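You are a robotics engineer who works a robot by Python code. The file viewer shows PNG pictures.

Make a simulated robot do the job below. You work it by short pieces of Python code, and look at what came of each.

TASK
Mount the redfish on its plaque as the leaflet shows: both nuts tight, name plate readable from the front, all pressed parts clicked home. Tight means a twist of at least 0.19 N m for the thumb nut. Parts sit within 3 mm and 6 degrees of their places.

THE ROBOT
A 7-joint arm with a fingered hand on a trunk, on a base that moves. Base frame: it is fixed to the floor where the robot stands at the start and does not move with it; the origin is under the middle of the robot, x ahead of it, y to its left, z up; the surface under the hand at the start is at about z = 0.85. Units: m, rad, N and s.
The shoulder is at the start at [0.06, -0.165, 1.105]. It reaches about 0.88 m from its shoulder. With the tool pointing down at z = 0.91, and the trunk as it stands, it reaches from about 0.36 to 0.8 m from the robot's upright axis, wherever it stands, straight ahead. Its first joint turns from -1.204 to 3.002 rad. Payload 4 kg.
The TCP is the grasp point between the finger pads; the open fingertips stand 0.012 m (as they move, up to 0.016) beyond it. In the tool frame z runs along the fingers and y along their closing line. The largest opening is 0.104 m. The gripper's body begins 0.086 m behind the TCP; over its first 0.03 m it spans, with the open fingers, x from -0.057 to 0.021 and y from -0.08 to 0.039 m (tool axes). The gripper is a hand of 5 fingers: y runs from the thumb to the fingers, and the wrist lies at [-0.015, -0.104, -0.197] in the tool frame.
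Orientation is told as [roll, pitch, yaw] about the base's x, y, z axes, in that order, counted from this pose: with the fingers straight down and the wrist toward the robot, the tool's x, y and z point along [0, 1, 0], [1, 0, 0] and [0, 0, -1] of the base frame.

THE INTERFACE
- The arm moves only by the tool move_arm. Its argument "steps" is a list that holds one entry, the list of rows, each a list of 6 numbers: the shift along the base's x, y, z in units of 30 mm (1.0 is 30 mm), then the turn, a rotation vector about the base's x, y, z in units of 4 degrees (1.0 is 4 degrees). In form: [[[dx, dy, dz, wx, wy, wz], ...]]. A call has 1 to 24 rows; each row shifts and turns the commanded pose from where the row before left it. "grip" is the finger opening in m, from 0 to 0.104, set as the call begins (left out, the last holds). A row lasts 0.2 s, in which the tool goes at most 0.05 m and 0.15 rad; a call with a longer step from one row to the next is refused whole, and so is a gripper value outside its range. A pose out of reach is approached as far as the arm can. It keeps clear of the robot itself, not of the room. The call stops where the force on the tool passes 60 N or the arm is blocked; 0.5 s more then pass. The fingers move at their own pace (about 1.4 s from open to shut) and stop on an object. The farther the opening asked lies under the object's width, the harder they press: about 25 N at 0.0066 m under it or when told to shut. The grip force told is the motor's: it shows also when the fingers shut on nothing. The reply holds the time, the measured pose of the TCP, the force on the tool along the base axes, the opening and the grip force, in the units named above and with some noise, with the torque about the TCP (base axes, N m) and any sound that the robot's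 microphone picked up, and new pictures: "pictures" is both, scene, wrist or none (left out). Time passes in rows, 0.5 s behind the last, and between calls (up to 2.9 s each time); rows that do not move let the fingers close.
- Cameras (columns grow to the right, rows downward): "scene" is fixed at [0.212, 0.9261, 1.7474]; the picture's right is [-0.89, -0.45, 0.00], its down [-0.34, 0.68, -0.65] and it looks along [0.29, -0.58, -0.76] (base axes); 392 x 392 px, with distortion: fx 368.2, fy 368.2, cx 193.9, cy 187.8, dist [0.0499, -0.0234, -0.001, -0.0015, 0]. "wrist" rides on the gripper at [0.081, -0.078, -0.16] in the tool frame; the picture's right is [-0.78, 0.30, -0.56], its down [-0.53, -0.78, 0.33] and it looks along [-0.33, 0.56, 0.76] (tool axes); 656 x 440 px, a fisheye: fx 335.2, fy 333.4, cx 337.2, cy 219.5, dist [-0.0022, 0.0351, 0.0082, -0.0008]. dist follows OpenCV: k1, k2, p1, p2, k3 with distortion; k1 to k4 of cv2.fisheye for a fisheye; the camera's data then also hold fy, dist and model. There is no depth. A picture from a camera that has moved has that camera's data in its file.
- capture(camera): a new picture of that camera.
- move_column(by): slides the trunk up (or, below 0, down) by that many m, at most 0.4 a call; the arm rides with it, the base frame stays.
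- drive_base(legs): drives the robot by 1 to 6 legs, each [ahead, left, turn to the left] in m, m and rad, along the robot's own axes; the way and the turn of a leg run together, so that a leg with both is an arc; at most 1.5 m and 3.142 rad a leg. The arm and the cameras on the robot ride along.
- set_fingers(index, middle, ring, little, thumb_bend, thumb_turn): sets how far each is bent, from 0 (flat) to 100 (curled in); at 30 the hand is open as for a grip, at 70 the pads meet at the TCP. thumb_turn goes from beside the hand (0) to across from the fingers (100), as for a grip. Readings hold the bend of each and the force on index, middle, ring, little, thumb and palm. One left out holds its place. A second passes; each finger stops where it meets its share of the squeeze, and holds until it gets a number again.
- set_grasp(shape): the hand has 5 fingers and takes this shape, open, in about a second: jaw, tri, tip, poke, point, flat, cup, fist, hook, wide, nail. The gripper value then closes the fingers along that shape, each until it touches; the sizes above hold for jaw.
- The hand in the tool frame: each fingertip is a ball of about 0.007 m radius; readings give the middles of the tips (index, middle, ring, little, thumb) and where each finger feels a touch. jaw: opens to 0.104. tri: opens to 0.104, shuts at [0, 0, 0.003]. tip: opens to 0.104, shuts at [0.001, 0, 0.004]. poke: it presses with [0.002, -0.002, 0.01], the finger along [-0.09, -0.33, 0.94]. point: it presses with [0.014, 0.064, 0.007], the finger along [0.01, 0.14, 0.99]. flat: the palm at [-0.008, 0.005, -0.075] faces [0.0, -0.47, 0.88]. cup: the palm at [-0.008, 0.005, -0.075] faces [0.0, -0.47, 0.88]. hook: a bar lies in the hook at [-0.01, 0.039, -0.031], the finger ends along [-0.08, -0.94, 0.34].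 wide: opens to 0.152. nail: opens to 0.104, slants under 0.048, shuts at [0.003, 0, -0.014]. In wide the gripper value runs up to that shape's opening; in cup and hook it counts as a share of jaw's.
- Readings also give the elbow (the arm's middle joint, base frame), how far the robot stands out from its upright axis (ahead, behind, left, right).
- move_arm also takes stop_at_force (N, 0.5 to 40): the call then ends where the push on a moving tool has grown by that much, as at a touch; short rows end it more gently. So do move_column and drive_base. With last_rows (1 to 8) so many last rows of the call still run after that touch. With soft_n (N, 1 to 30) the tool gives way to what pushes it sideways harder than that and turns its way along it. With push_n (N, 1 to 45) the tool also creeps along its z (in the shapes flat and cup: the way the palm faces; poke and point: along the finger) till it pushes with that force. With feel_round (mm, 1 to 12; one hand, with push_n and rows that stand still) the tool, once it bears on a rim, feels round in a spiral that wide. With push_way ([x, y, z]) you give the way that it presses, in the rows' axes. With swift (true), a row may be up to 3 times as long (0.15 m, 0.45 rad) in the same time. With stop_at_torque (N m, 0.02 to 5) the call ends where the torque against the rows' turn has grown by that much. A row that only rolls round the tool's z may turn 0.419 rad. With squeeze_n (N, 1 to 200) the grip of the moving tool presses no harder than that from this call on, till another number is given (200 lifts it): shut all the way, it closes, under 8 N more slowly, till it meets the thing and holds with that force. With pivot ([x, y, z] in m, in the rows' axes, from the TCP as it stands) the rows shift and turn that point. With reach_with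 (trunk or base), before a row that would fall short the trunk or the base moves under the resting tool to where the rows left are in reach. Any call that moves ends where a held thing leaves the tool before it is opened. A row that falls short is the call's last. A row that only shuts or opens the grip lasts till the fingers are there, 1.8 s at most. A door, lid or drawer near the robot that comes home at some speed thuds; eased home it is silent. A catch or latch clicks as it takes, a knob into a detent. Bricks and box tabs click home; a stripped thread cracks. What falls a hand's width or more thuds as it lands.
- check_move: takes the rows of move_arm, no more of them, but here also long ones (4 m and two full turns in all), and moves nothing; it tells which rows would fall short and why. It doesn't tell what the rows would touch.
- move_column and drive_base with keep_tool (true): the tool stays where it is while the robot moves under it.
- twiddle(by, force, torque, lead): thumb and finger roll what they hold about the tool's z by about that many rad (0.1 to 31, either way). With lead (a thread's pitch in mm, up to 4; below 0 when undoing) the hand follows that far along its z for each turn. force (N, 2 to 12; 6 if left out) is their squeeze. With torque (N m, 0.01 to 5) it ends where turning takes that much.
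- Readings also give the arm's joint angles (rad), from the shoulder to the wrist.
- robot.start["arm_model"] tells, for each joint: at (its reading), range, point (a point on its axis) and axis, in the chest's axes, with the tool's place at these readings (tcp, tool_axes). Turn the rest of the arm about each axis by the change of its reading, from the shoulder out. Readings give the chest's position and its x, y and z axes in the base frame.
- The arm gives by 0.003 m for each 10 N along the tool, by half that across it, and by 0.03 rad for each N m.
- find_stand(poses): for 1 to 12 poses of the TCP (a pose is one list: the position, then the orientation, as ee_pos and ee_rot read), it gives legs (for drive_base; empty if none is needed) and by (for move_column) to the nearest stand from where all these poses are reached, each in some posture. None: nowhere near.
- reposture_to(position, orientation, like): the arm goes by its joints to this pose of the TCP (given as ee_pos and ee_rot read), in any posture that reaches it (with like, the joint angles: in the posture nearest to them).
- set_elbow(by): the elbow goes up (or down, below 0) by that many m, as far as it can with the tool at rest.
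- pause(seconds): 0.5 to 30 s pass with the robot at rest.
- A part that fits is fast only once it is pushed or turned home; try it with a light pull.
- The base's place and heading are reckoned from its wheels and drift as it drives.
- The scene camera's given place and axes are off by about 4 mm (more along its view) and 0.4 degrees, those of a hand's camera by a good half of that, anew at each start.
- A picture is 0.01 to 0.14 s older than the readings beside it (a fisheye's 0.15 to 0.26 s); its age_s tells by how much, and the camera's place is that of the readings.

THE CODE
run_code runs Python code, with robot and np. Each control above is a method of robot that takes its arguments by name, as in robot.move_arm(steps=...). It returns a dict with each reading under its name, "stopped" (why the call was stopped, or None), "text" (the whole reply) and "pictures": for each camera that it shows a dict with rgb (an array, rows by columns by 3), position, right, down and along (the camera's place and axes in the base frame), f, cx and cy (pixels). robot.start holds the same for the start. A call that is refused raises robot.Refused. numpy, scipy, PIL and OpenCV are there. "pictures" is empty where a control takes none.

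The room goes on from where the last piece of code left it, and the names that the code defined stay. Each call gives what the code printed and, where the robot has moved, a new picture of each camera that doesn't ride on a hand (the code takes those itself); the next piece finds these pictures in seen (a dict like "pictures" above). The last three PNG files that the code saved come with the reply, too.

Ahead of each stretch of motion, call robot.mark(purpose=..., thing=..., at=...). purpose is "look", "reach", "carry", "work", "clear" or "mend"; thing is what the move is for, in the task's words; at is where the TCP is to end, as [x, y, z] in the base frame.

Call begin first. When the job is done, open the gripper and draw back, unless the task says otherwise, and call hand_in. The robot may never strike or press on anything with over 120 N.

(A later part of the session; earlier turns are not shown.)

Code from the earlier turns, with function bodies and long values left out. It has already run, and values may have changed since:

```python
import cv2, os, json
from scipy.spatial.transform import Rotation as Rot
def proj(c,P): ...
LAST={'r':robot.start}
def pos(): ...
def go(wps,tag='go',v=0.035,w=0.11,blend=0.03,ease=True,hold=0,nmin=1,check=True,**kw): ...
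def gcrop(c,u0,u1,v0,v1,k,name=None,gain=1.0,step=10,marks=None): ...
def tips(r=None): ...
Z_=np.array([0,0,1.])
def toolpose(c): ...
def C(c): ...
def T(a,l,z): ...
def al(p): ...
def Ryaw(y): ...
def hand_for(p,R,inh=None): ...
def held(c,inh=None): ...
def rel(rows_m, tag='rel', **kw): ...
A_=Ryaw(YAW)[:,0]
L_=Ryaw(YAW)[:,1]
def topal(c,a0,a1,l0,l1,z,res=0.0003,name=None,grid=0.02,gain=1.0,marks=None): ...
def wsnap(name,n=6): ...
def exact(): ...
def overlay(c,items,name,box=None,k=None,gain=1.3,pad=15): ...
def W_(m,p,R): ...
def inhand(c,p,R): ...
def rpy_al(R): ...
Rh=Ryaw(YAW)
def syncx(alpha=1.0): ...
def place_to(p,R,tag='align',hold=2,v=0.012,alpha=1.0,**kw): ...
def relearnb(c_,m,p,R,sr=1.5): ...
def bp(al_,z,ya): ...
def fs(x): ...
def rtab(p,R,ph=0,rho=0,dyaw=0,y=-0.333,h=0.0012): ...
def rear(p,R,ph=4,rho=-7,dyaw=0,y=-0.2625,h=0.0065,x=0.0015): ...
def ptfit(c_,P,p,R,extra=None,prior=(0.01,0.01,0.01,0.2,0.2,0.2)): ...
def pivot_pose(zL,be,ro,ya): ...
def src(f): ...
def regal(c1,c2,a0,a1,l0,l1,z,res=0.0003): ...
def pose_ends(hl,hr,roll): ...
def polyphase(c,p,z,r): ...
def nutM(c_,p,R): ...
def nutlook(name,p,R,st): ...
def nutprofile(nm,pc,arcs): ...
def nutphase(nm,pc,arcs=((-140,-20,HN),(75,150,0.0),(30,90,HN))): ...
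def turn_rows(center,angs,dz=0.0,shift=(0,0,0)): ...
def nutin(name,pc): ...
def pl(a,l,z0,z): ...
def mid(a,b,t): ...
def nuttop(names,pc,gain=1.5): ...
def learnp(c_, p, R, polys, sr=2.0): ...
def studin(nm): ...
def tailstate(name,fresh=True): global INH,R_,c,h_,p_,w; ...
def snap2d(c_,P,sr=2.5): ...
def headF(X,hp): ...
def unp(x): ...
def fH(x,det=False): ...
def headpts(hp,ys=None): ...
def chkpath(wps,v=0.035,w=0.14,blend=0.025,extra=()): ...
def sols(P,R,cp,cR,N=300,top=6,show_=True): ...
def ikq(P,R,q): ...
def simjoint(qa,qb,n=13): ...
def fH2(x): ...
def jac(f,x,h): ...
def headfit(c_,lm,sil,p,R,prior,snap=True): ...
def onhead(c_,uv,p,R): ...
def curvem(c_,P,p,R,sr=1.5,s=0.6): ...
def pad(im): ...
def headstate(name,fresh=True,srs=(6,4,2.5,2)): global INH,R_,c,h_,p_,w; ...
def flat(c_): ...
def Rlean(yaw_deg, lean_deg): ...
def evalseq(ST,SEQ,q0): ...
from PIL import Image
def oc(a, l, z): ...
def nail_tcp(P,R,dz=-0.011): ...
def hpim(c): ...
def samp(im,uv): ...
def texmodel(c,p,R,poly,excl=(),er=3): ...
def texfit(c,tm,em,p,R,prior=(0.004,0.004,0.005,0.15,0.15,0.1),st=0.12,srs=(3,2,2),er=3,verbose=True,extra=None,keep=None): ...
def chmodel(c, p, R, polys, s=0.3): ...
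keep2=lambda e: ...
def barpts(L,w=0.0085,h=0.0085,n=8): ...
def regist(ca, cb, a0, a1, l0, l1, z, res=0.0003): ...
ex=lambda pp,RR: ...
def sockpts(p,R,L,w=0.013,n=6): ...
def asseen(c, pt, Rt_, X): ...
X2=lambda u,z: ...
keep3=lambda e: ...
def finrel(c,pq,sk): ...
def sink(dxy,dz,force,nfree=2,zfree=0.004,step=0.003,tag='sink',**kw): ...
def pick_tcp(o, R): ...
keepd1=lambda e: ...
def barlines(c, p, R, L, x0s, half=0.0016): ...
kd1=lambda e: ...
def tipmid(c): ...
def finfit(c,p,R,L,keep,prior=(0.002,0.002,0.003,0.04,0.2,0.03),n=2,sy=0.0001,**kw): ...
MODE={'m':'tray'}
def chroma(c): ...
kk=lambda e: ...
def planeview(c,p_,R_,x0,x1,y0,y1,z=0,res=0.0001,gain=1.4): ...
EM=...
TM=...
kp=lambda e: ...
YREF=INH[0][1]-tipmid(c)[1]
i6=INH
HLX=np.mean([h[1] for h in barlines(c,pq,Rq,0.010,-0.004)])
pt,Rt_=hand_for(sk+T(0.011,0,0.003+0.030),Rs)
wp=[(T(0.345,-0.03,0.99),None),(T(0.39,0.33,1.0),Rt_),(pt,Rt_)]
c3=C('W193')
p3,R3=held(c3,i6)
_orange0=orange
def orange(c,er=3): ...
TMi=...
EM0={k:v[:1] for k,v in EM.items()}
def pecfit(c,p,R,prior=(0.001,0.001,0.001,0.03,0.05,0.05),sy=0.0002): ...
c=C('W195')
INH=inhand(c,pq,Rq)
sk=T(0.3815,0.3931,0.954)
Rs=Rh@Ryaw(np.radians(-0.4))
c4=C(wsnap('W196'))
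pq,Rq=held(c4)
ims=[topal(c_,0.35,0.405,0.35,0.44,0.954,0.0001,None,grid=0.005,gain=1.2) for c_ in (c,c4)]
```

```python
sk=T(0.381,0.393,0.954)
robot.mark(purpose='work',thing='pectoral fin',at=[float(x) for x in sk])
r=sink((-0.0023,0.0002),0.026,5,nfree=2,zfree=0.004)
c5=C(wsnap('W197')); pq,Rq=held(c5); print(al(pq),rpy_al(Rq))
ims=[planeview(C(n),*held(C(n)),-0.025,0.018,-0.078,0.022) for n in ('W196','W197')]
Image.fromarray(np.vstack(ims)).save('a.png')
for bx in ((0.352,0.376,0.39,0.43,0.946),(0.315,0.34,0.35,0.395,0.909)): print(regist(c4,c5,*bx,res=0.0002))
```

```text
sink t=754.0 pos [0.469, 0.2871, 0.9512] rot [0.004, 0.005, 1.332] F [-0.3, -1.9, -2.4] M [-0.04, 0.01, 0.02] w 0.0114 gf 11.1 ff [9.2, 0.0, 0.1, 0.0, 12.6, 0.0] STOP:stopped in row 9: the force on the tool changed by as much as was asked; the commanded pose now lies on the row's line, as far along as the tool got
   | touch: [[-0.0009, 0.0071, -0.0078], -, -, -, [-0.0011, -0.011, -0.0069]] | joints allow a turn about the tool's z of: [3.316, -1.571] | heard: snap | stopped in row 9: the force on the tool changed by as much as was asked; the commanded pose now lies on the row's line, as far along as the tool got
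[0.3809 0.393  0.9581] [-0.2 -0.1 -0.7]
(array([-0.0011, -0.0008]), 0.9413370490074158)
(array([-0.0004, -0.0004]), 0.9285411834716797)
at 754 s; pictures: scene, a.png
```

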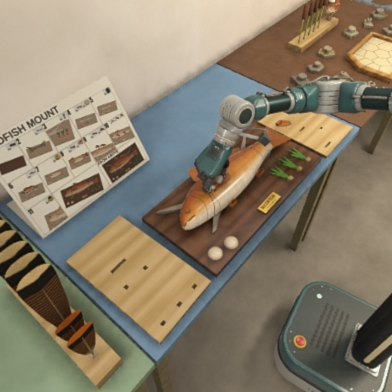

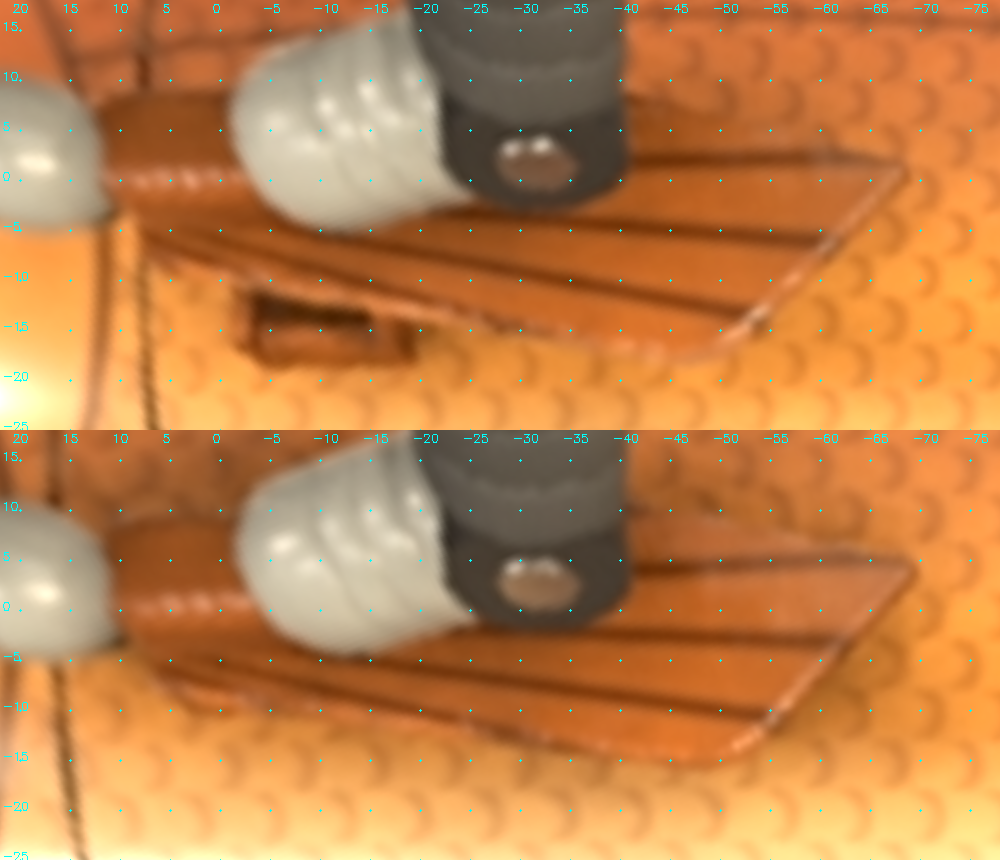

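```python
r=rel([(0,0,-0.0015)]*6,tag='press',stop_at_force=10)
r=rel([(0,0,0.0012)]*5,tag='pull',stop_at_force=3)
c6=C(wsnap('W198'))
ims=[topal(c_,0.35,0.405,0.315,0.425,0.956,0.00012,None,grid=0.005,gain=1.2) for c_ in (c5,c6)]
Image.fromarray(np.vstack(ims)).save('b.png')
for bx in ((0.352,0.376,0.39,0.43,0.946),(0.362,0.386,0.325,0.352,0.956)): print(regist(c5,c6,*bx,res=0.0002))
# pelvic fin and its socket in the stored pictures
im=[topal(C(n),0.405,0.455,-0.20,-0.13,0.8765,0.0001,None,grid=0.005,gain=1.2) for n in ('W176','W75')]+[topal(C(n),0.305,0.355,0.335,0.405,0.909,0.0001,None,grid=0.005,gain=1.4) for n in ('W175','W196')]
Image.fromarray(np.vstack([np.hstack([i[:500,:700] for i in im[:2]]),np.hstack([i[:500,:700] for i in im[2:]])])).save('a.png')
```

```text
press t=755.9 pos [0.4691, 0.2871, 0.951] rot [0.002, 0.004, 1.332] F [-2.4, -1.6, 1.0] M [-0.05, -0.04, 0.05] w 0.0121 gf 11.7 ff [10.8, 0.1, 0.0, 0.1, 14.7, 0.0] STOP:stopped in row 6: the force on the tool changed by as much as was asked; the commanded pose now lies on the row's line, as far along as the tool got
   | touch: [[-0.001, 0.0065, -0.0078], -, -, -, [-0.0009, -0.0118, -0.007]] | joints allow a turn about the tool's z of: [3.316, -1.571] | stopped in row 6: the force on the tool changed by as much as was asked; the commanded pose now lies on the row's line, as far along as the tool got
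pull t=757.2 pos [0.4705, 0.2889, 0.952] rot [0.001, 0.001, 1.33] F [0.0, -1.4, 0.6] M [0.04, -0.01, -0.04] w 0.0109 gf 11.2 ff [11.2, 0.1, 0.0, 0.0, 12.0, 0.0] STOP:stopped in row 4: the force on the tool changed by as much as was asked; the commanded pose now lies on the row's line, as far along as the tool got
   | touch: [[0.0001, 0.0069, -0.0079], -, -, -, [0.0, -0.0104, -0.006]] | joints allow a turn about the tool's z of: [3.316, -1.571] | stopped in row 4: the force on the tool changed by as much as was asked; the commanded pose now lies on the row's line, as far along as the tool got
(array([0.0002, 0.0009]), 0.9342213869094849)
(array([0.0004, 0.0011]), 0.9726668000221252)
at 757 s; pictures: scene, b.png, a.png
```

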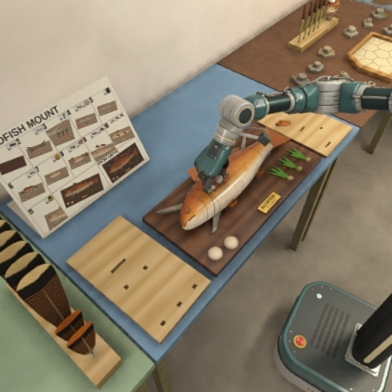

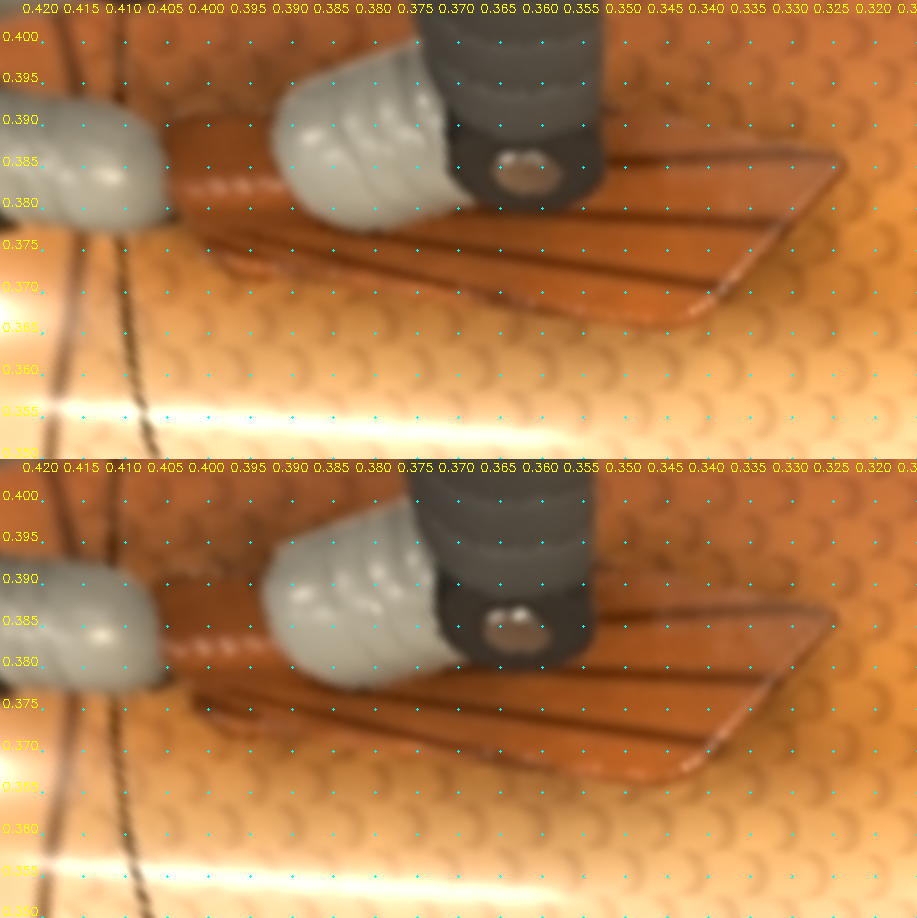

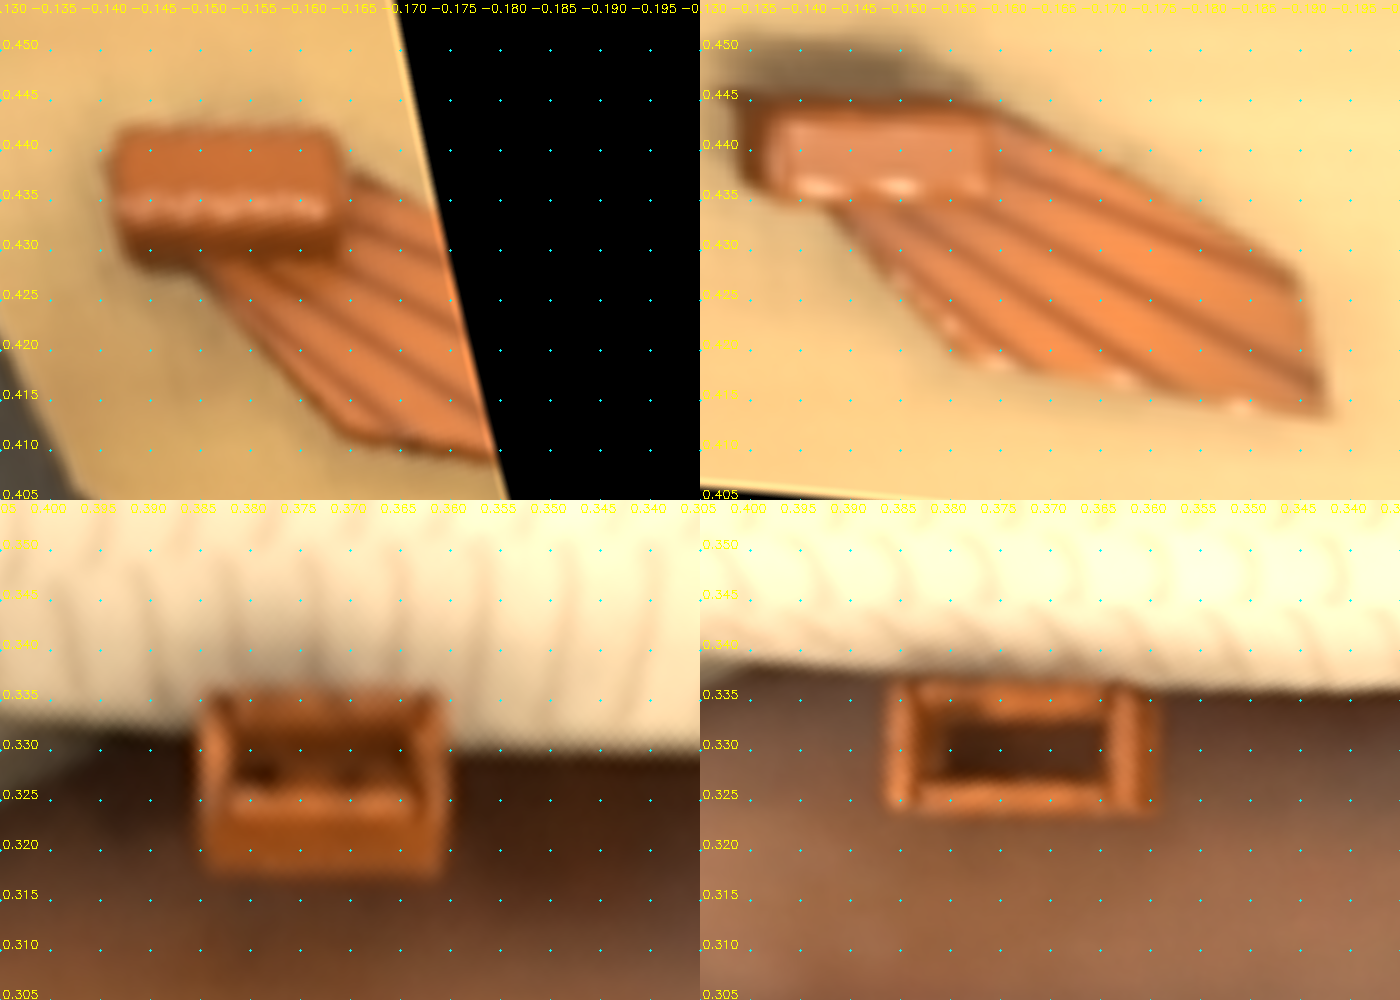

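```python
p=pos()
robot.mark(purpose='clear',thing='pectoral fin',at=[float(x) for x in p+[0,0,0.04]])
r=rel([(0,0,0)]*2,tag='open',grip=0.035); p=syncx(1.0).copy()
Rd=Rlean(89.5,-17); o1=T(0.4375,-0.1522,0.868)
# ball centres (tool x 0.003, z -0.0145) over the bar's centre line
def pick_tcp2(o,R,bx=0.0028): return np.array(o)+[0,0,0.0095]-R@np.array([bx,-0.0008,-0.0145])
tp=pick_tcp2(o1,Rd); print(al(tp))
robot.mark(purpose='reach',thing='pelvic fin',at=[float(x) for x in tp])
wp=[(p+T(0,0,0.04),None),(T(0.41,0.12,0.995),Rlean(89.5,-8)),(T(0.435,-0.11,0.96),Rd),(tp+[0,0,0.045],Rd),(tp+[0,0,0.021],Rd)]
print(chkpath(wp,v=0.038))
M,E,Q=evalseq([(-0.12,0.18,0.15,0.12)],[('pel pick',(0.44,-0.152,0.862),90,-17),('pel',(0.33,0.374,0.91),90,-17),('pel',(0.33,0.374,0.91),90,-25),('a',(0.44,-0.06,0.862),90,-15),('ana',(0.337,0.22,0.91),90,-20)],np.array(LAST['r']['joint angles'])); print(M.round(2),E.round(3))
go(wp,tag='to pelvic',v=0.038,w=0.1,hold=2,blend=0.02)
c=C(wsnap('W199'))
gcrop(c,240,420,200,400,5,'a.png',gain=1.3)
topal(c,0.395,0.46,-0.215,-0.11,0.8765,0.0001,'b.png',grid=0.005,gain=1.3,marks=tips()[[0,4]])
print(al(tips())[[0,4]], al(exact()[0]))
```

```text
open t=759.0 pos [0.471, 0.2886, 0.9516] rot [0.003, 0.001, 1.33] F [-0.4, 0.2, -0.3] M [0.0, -0.01, 0.03] w 0.0357 gf 0.1 ff [0.1, 0.0, 0.0, 0.0, 0.0, 0.0] 
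   | mean force: [-0.16, -0.04, 0.39] | joints allow a turn about the tool's z of: [3.316, -1.571]
[ 0.4444 -0.1514  0.8645]
(19, 'every row is in reach')
[[0.77 0.51 0.64 0.52 0.57 0.54 0.86 0.5  0.39]] [[1.139 1.124 1.046 1.075 1.05  1.133 1.143 1.159 1.103]]
to pelvic t=763.3 pos [0.3921, -0.2576, 0.8847] rot [-0.294, -0.002, 1.319] F [0.0, -0.2, -0.5] M [0.01, 0.03, -0.04] w 0.0357 gf 0.0 ff [0.1, 0.1, 0.0, 0.0, 0.1, 0.1] 
   | mean force: [0.29, 0.31, -0.34] | joints allow a turn about the tool's z of: [0.873, -1.92]
   err [-0.8 -0.6 -0.8] [0.01 0.16 0.42]
[[ 0.438  -0.1274  0.8972]
 [ 0.4369 -0.1784  0.8991]] [ 0.444 -0.153  0.885]
at 763 s; pictures: scene, a.png, b.png
```

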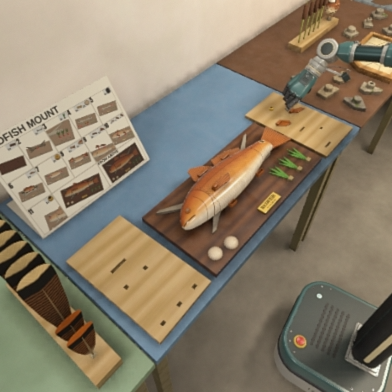

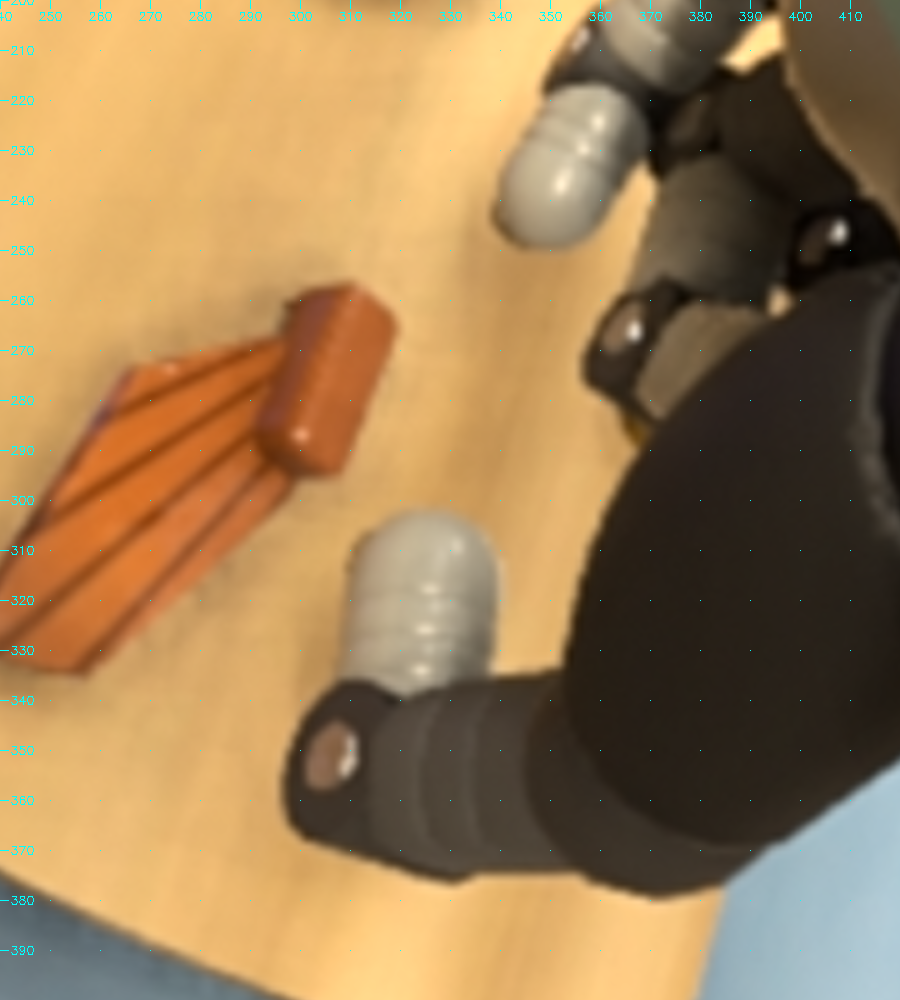

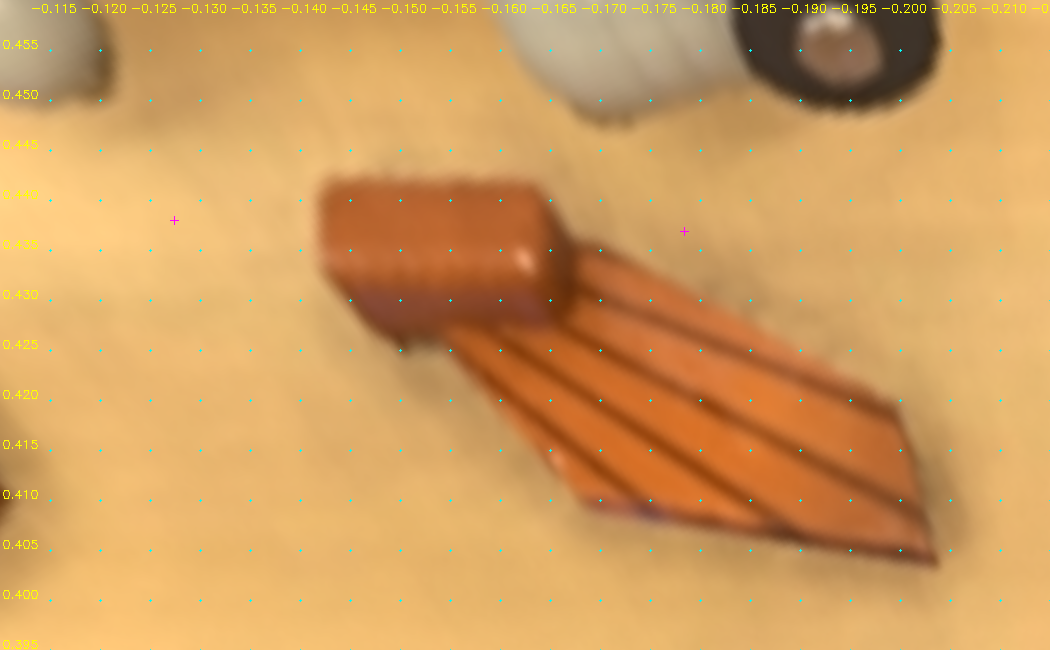

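```python
MODE['m']='tray'
c=C('W199'); o1=T(0.438,-0.1527,0.868); Ro=Rh@Ryaw(np.radians(-0.5))
gcrop(c,225,330,245,345,9,'c.png',gain=1.2)
EM=chmodel(c,o1,Ro,[([(294,267),(267,273)],0,6),([(265,274),(236,323)],-0.002,10),([(237,333),(256,335)],0,4),([(259,334),(297,299)],0,9),([(319.3,267),(309,293)],0.0075,6)])
TM=texmodel(c,o1,Ro,[(296,266),(265,273),(232,330),(258,336),(300,296)],[[(297,257),(321,262),(310,298),(289,292)]],er=2)
overlay(c,[W_(EM,o1,Ro),W_(TM,o1,Ro)[::5],barpts(0.023,w=0.01,n=4)@Ro.T+o1],'b.png')
r=sink((0.0002,0.0009),0.0225,2,step=0.0035,grip=0.031)
c=C(wsnap('W200'))
kp=lambda e:~((e[:,0]>298)&(e[:,1]>292))
pq,Rq=texfit(c,TM,EM,o1,Ro,prior=(0.003,0.003,0.002,0.01,0.01,0.03),srs=(4,3,2),er=2,keep=kp); INH=inhand(c,pq,Rq); print((INH[0]*1e3).round(1),rpy_al(Rq),al(pq))
overlay(c,[W_(EM,pq,Rq),barpts(0.023,w=0.01,n=4)@Rq.T+pq,tips()[[0,4]]],'a.png',box=(240,380,220,370)); print(al(tips())[[0,4]],al(exact()[0]))
```

```text
sink t=765.7 pos [0.393, -0.2579, 0.8632] rot [-0.29, 0.0, 1.318] F [-0.2, 0.3, 0.7] M [-0.02, -0.03, 0.01] w 0.0322 gf 0.1 ff [0.0, 0.0, 0.0, 0.0, 0.0, 0.0] 
   | joints allow a turn about the tool's z of: [0.873, -1.92]
  tex [ 0.8 -0.5 -0.5] [-0.4 -0.4 -0. ] sd [0.3 0.2 0.3] [0.3 0.4 0.2] edges 26/33 med 0.12 p90 0.55 corr 0.95 n 1666
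[ 7.4 -0.5 -4. ] [-0.4 -0.4 -0.5] [ 0.4388 -0.1533  0.8675]
[[ 0.4393 -0.1297  0.8758]
 [ 0.4391 -0.1748  0.877 ]] [ 0.4452 -0.1529  0.8638]
at 766 s; pictures: scene, c.png, b.png, a.png
```

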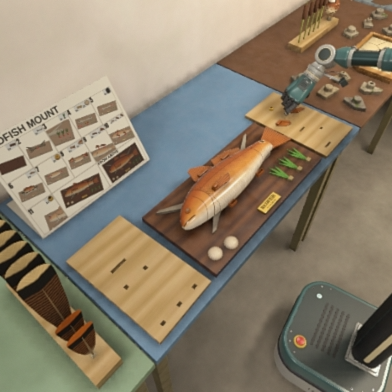

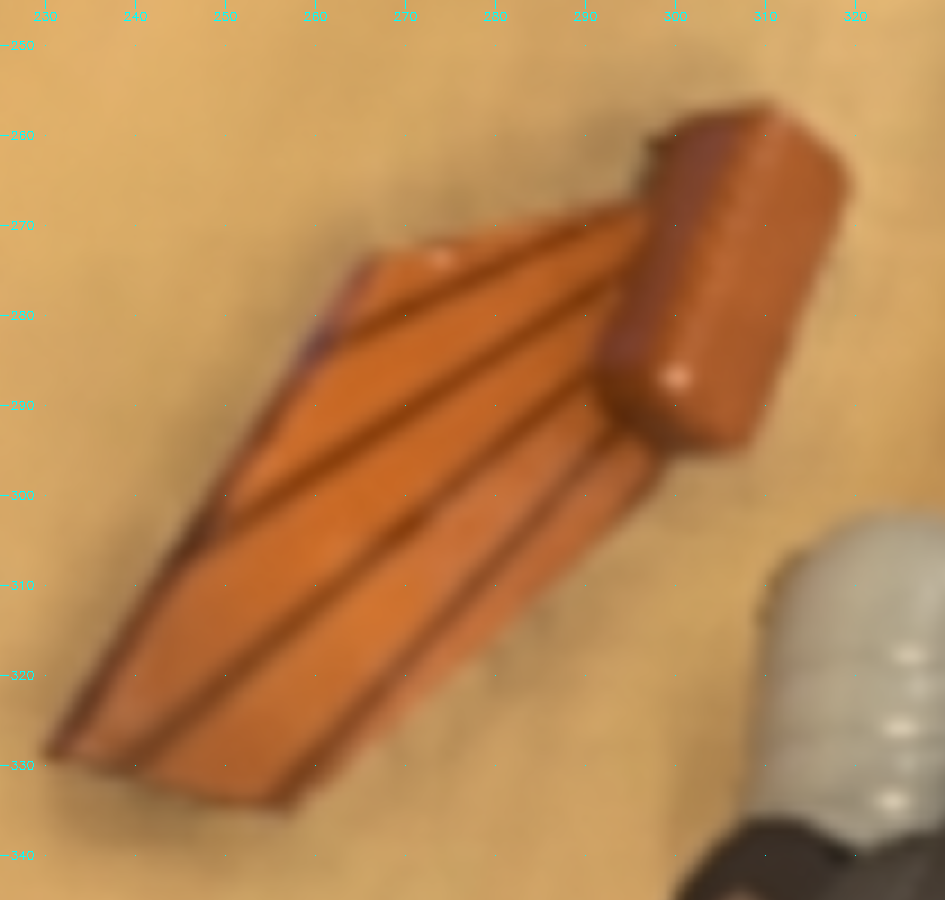

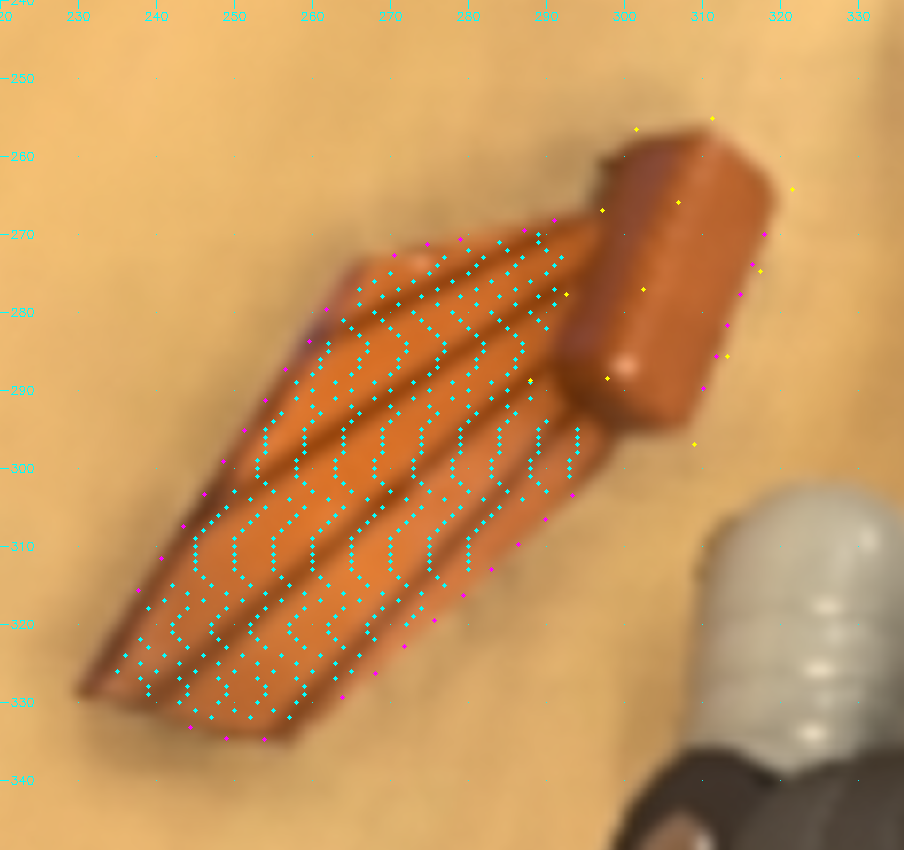

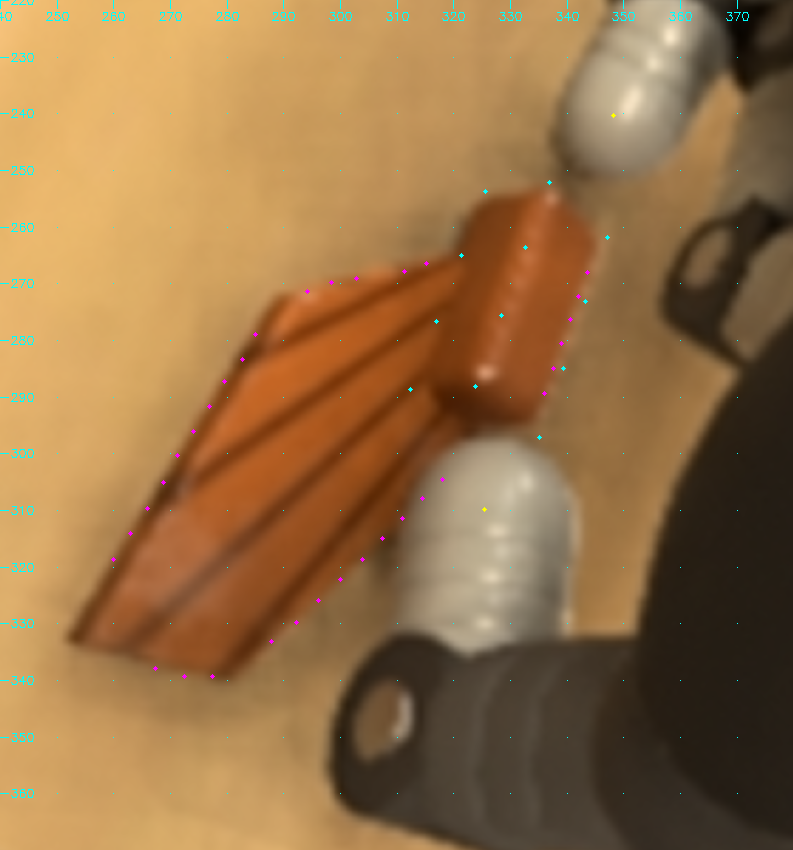

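```python
r=rel([[0]*6],tag='pinch',grip=0,squeeze_n=11)
c=C(wsnap('W201'))
pq,Rq=texfit(c,TM,EM,pq,Rq,prior=(0.002,0.002,0.001,0.03,0.03,0.03),srs=(4,3,2),er=2,keep=kp); INH=inhand(c,pq,Rq); i6=INH; print((INH[0]*1e3).round(1),rpy_al(Rq),al(pq))
overlay(c,[W_(EM,pq,Rq),barpts(0.023,w=0.01,n=4)@Rq.T+pq,tips()[[0,4]]],'a.png',box=(240,380,220,370)); print(al(tips())[[0,4]],al(exact()[0]),LAST['r']['fingertips'][0::4])
```

```text
pinch t=767.3 pos [0.3927, -0.2566, 0.8641] rot [-0.292, -0.001, 1.319] F [-1.1, -0.2, 2.3] M [-0.03, 0.03, -0.01] w 0.0186 gf 10.4 ff [9.5, 0.0, 0.0, 0.1, 9.2, 0.0] 
   | mean force: [0.08, 0.15, 0.34] | touch: [[0.0013, 0.0107, -0.0107], -, -, -, [0.001, -0.0134, -0.0105]] | joints allow a turn about the tool's z of: [0.873, -1.92]
  tex [-1.3  0.8  0.4] [-0.4 -0.6  1.2] sd [0.3 0.3 0.3] [0.5 0.4 0.3] edges 26/33 med 0.16 p90 0.55 corr 0.96 n 1679
[ 7.8 -0.7 -3.2] [-0.8 -1.   0.7] [ 0.4375 -0.1524  0.8678]
[[ 0.4372 -0.1352  0.8754]
 [ 0.4378 -0.1698  0.8782]] [ 0.444  -0.1518  0.865 ] [[0.0034, 0.0159, -0.0128], [0.002, -0.0187, -0.0153]]
at 767 s; pictures: scene, a.png
```

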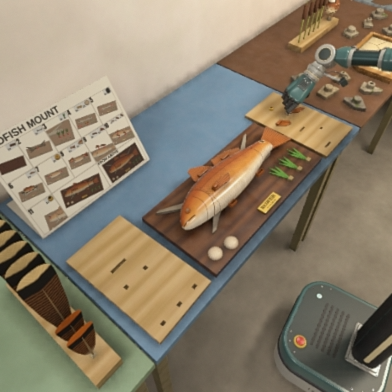

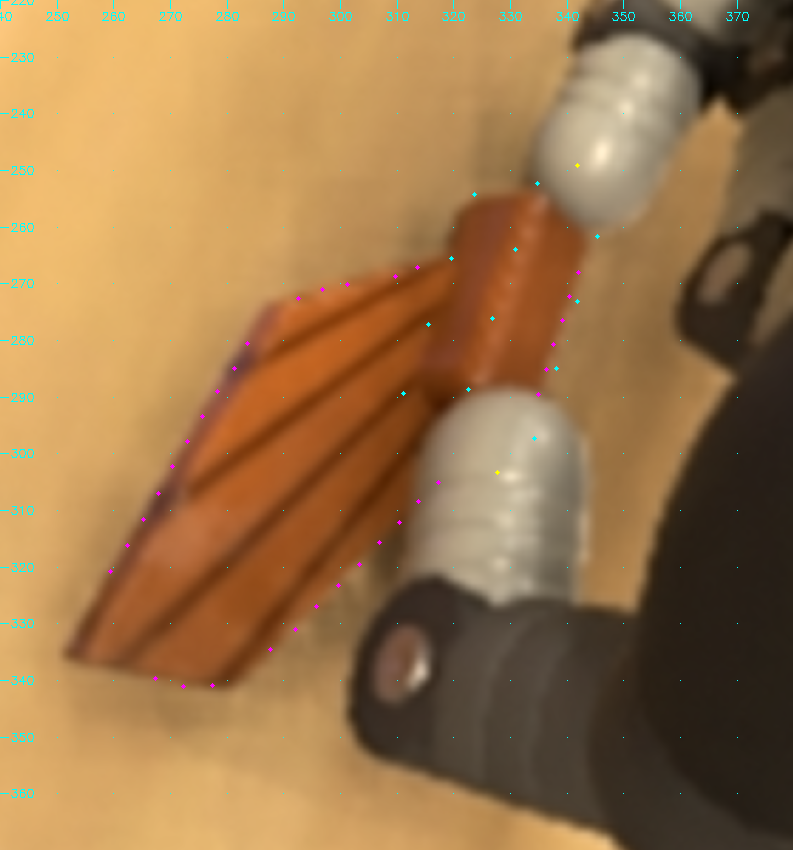

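```python
robot.mark(purpose='carry',thing='pelvic fin',at=[float(x) for x in T(0.336,0.3735,0.908)])
c=C('W201'); YREF=INH[0][1]-tipmid(c)[1]
HLX=np.mean([h[1] for h in barlines(c,pq,Rq,0.016,-0.004)]); print(HLX)
syncx(0.5)
r=rel([(0,0,0.003),(0,0,0.005),(0,0,0.007),(0,0,0.011)]+[tuple(-0.002*A_+0.002*L_+0.02*Z_),tuple(-0.005*A_+0.008*L_+0.022*Z_),tuple(-0.005*A_+0.01*L_+0.012*Z_),(0,0,0)],tag='lift')
c=C(wsnap('W202'))
ims=[planeview(C(n),*held(C(n),i6),-0.036,0.02,-0.06,0.03) for n in ('W201','W202')]
Image.fromarray(np.vstack(ims)).save('a.png')
topal(c,0.41,0.46,-0.19,-0.12,0.864,0.0001,'b.png',grid=0.005,gain=1.2)
print(LAST['r']['fingertips'][0::4])
pq,Rq=finfit(c,*held(c),0.016,kp,n=2,er=2,sy=0.0002)
overlay(c,[W_(EM,pq,Rq),barpts(0.023,w=0.01,n=4)@Rq.T+pq],'c.png',box=(235,380,220,370))
```

```text
-0.003649999999999995
lift t=769.1 pos [0.3858, -0.2354, 0.9422] rot [-0.292, 0.0, 1.319] F [0.7, -0.1, 0.1] M [0.03, 0.03, 0.04] w 0.0182 gf 11.1 ff [10.5, 0.0, 0.0, 0.0, 10.3, 0.0] 
   | touch: [[0.001, 0.011, -0.0103], -, -, -, [0.0008, -0.0132, -0.0103]] | joints allow a turn about the tool's z of: [0.873, -1.92]
[[0.0034, 0.0159, -0.0128], [0.0032, -0.0182, -0.0154]]
  tex [ 0.1  0.1 -0.1] [-0.2 -0.5 -0. ] sd [0.2 0.2 0.3] [0.4 0.5 0.2] edges 27/33 med 0.22 p90 0.74 corr 0.90 n 1752
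  inhand [ 7.6 -0.3 -2. ] rpy [ 0.6 -1.5 -2. ] at [ 0.4264 -0.1335  0.9439]
at 769 s; pictures: scene, a.png, b.png, c.png
```

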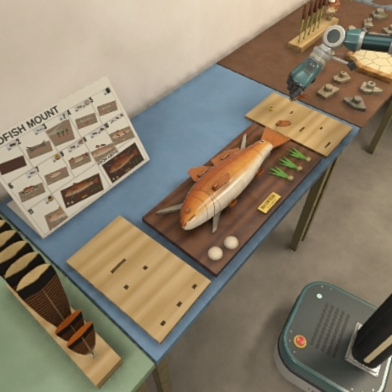

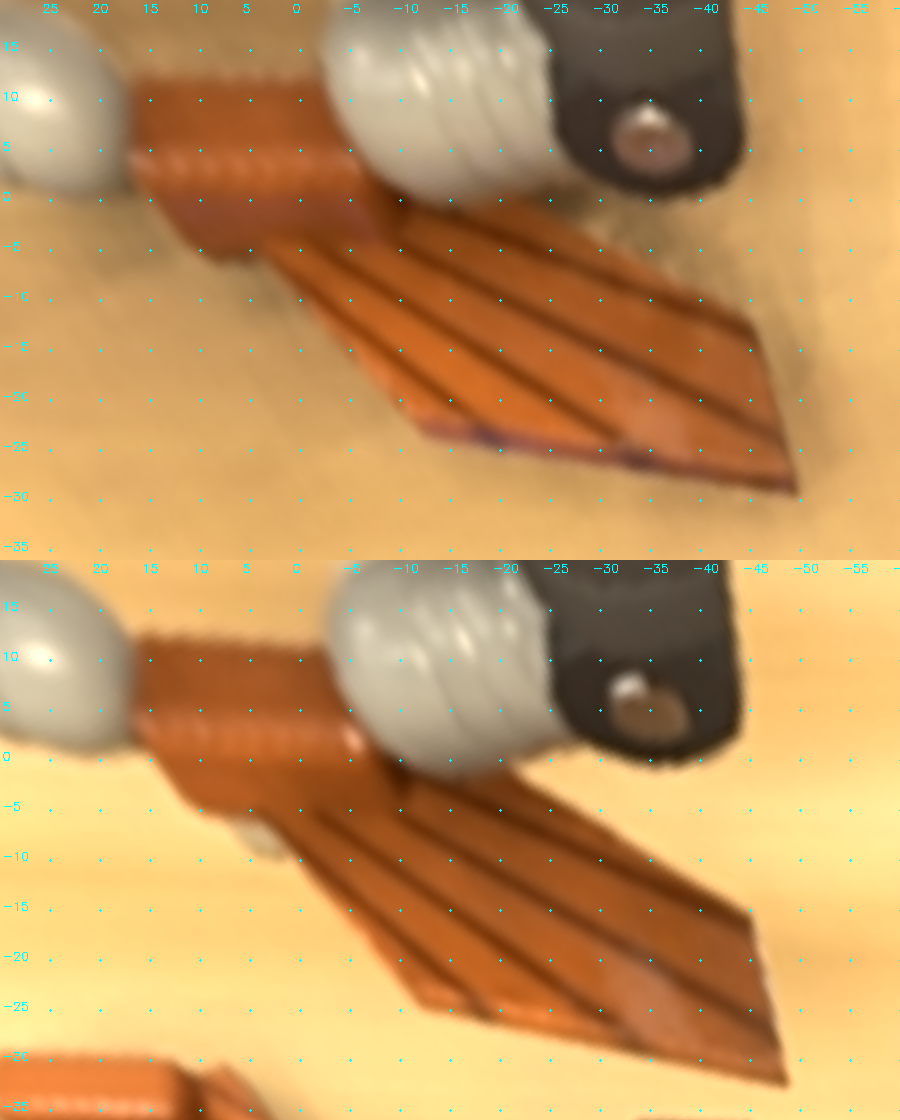

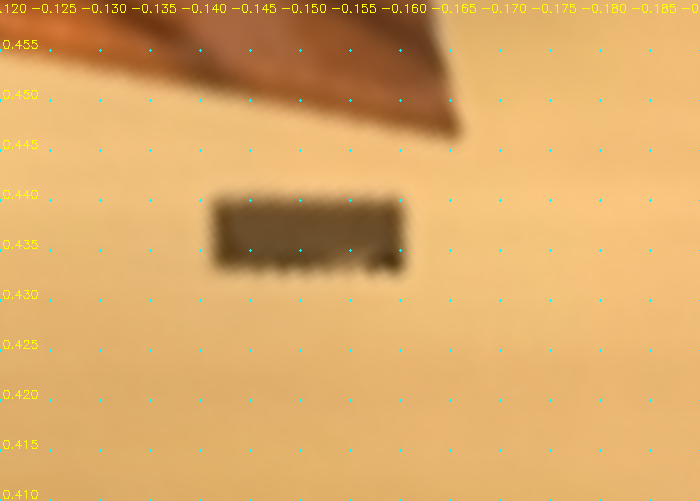

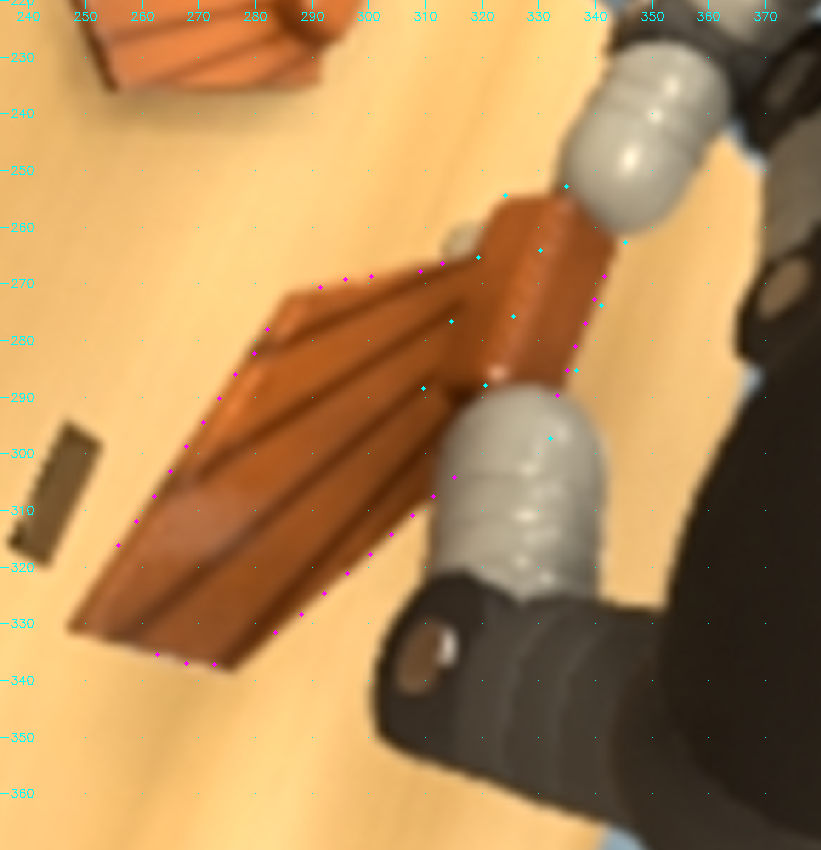

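```python
c=C('W202'); INH=inhand(c,pq,Rq)
sk=T(0.330,0.3735,0.909); Rs=Rh@Ryaw(np.radians(-0.5))
pt,Rt_=hand_for(sk+T(0.0,-0.017,0.003+0.027),Rs); print(al(pt),Rot.from_matrix(Rt_@Rlean(90,0).T).as_rotvec()@Rh*57.3)
overlay(c,[asseen(c,pt,Rt_,sockpts(sk,Rs,0.025))],'c.png',box=(235,380,200,370))
syncx(0.5)
wp=[(T(0.36,0.03,0.975),None),(T(0.332,0.28,0.962),Rt_),(pt+[0,0,0.002],Rt_)]
print(chkpath(wp,v=0.035))
go(wp,tag='carry pelvic',v=0.035,w=0.08,hold=2,blend=0.03)
c=C(wsnap('W203'))
overlay(c,[W_(EM,*held(c)),sockpts(sk,Rs,0.025,n=3)],'a.png',box=(235,380,200,370))
topal(c,0.305,0.355,0.335,0.405,0.909,0.0001,'b.png',grid=0.005,gain=1.3)
```

```text
[0.3378 0.357  0.9391] [ -0.4575 -15.1352   1.3026]
(16, 'every row is in reach')
carry pelvic t=773.3 pos [0.4153, 0.2625, 0.9407] rot [-0.271, 0.005, 1.338] F [0.8, -0.5, -0.8] M [-0.01, 0.02, 0.01] w 0.0182 gf 10.4 ff [10.9, 0.0, 0.0, 0.0, 10.8, 0.0] 
   | mean force: [0.06, 0.11, -0.18] | touch: [[0.0003, 0.0109, -0.0103], -, -, -, [0.001, -0.0128, -0.0099]] | joints allow a turn about the tool's z of: [1.92, -3.142]
   err [-0.5  0.6 -0.4] [ 0.24 -0.47 -0.19]
at 773 s; pictures: scene, c.png, a.png, b.png
```

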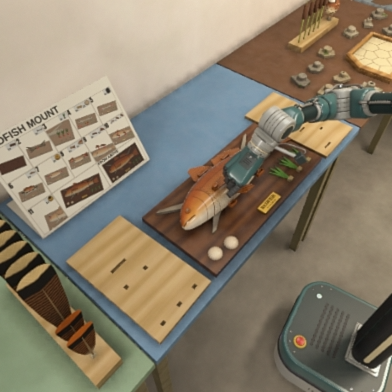

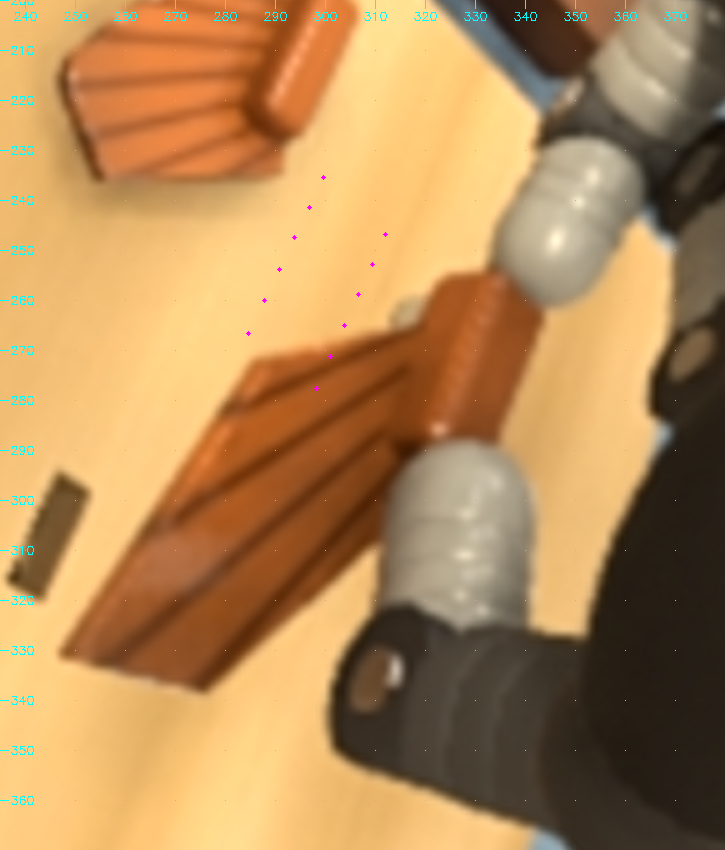

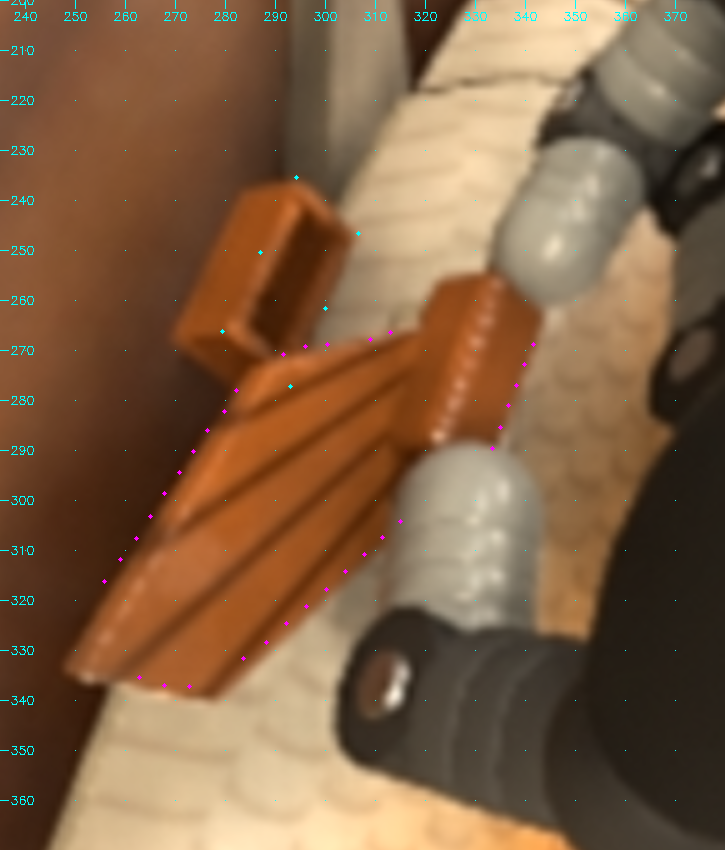

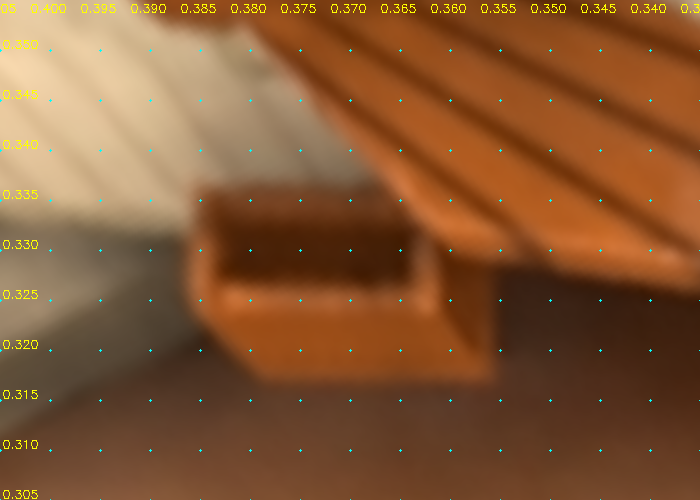

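```python
MODE['m']='plaque'
c=C('W203'); kq=lambda e:kp(e)&~((e[:,0]<296)&(e[:,1]<283))
pq,Rq=finfit(c,*held(c),0.016,kq,n=2,er=2,sy=0.0002,prior=(0.001,0.001,0.001,0.02,0.05,0.04)); INH=inhand(c,pq,Rq)
sk=T(0.3302,0.3735,0.909)
place_to(sk+[0,0,0.003+0.016],Rs,alpha=0.9)
c4=C(wsnap('W204'))
pq,Rq=finfit(c4,*held(c4),0.016,kq,n=1,er=2,sy=0.0002,prior=(0.001,0.001,0.001,0.02,0.05,0.04))
overlay(c4,[W_(EM,pq,Rq),sockpts(sk,Rs,0.025,n=3)],'a.png',box=(235,400,200,370))
ims=[topal(c_,0.305,0.355,0.345,0.425,0.909,0.0001,None,grid=0.005,gain=1.3) for c_ in (c,c4)]
Image.fromarray(np.vstack(ims)).save('b.png')
for bx in ((0.30,0.345,0.385,0.44,0.895),(0.235,0.275,0.26,0.33,0.876)): print(regist(c,c4,*bx,res=0.0002))
```

```text
tex [-0.   0.   0.1] [ 0.1 -0.5  0.2] sd [0.2 0.1 0.3] [0.3 0.5 0.2] edges 23/33 med 0.31 p90 0.67 corr 0.85 n 1627
  inhand [ 7.3 -0.4 -2.3] rpy [ 0.8 -2.4  1.1] at [0.3314 0.3566 0.9428]
align t=774.4 pos [0.4211, 0.2782, 0.9269] rot [-0.226, 0.013, 1.309] F [-0.7, 0.9, -1.2] M [0.02, -0.01, 0.01] w 0.0182 gf 11.0 ff [10.9, 0.0, 0.1, 0.0, 10.8, 0.0] 
   | mean force: [-0.08, -0.23, -0.09] | touch: [[-0.0006, 0.0108, -0.0101], -, -, -, [0.0014, -0.0133, -0.0096]] | joints allow a turn about the tool's z of: [1.92, -2.967]
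   err [ 1.  -0.  -0.5] [ 0.28 -0.04  0.05]
  tex [ 0.3  0.1 -0.1] [ 0.2 -1.3  0.1] sd [0.2 0.1 0.3] [0.4 0.6 0.2] edges 22/33 med 0.30 p90 0.60 corr 0.85 n 1627
  inhand [ 7.1 -0.3 -2.2] rpy [ 0.5 -1.2 -0.6] at [0.3338 0.3734 0.9303]
(array([ 0.0025, -0.0005]), 0.7074616551399231)
(array([ 0.0014, -0.0005]), 0.985853374004364)
at 774 s; pictures: scene, a.png, b.png
```

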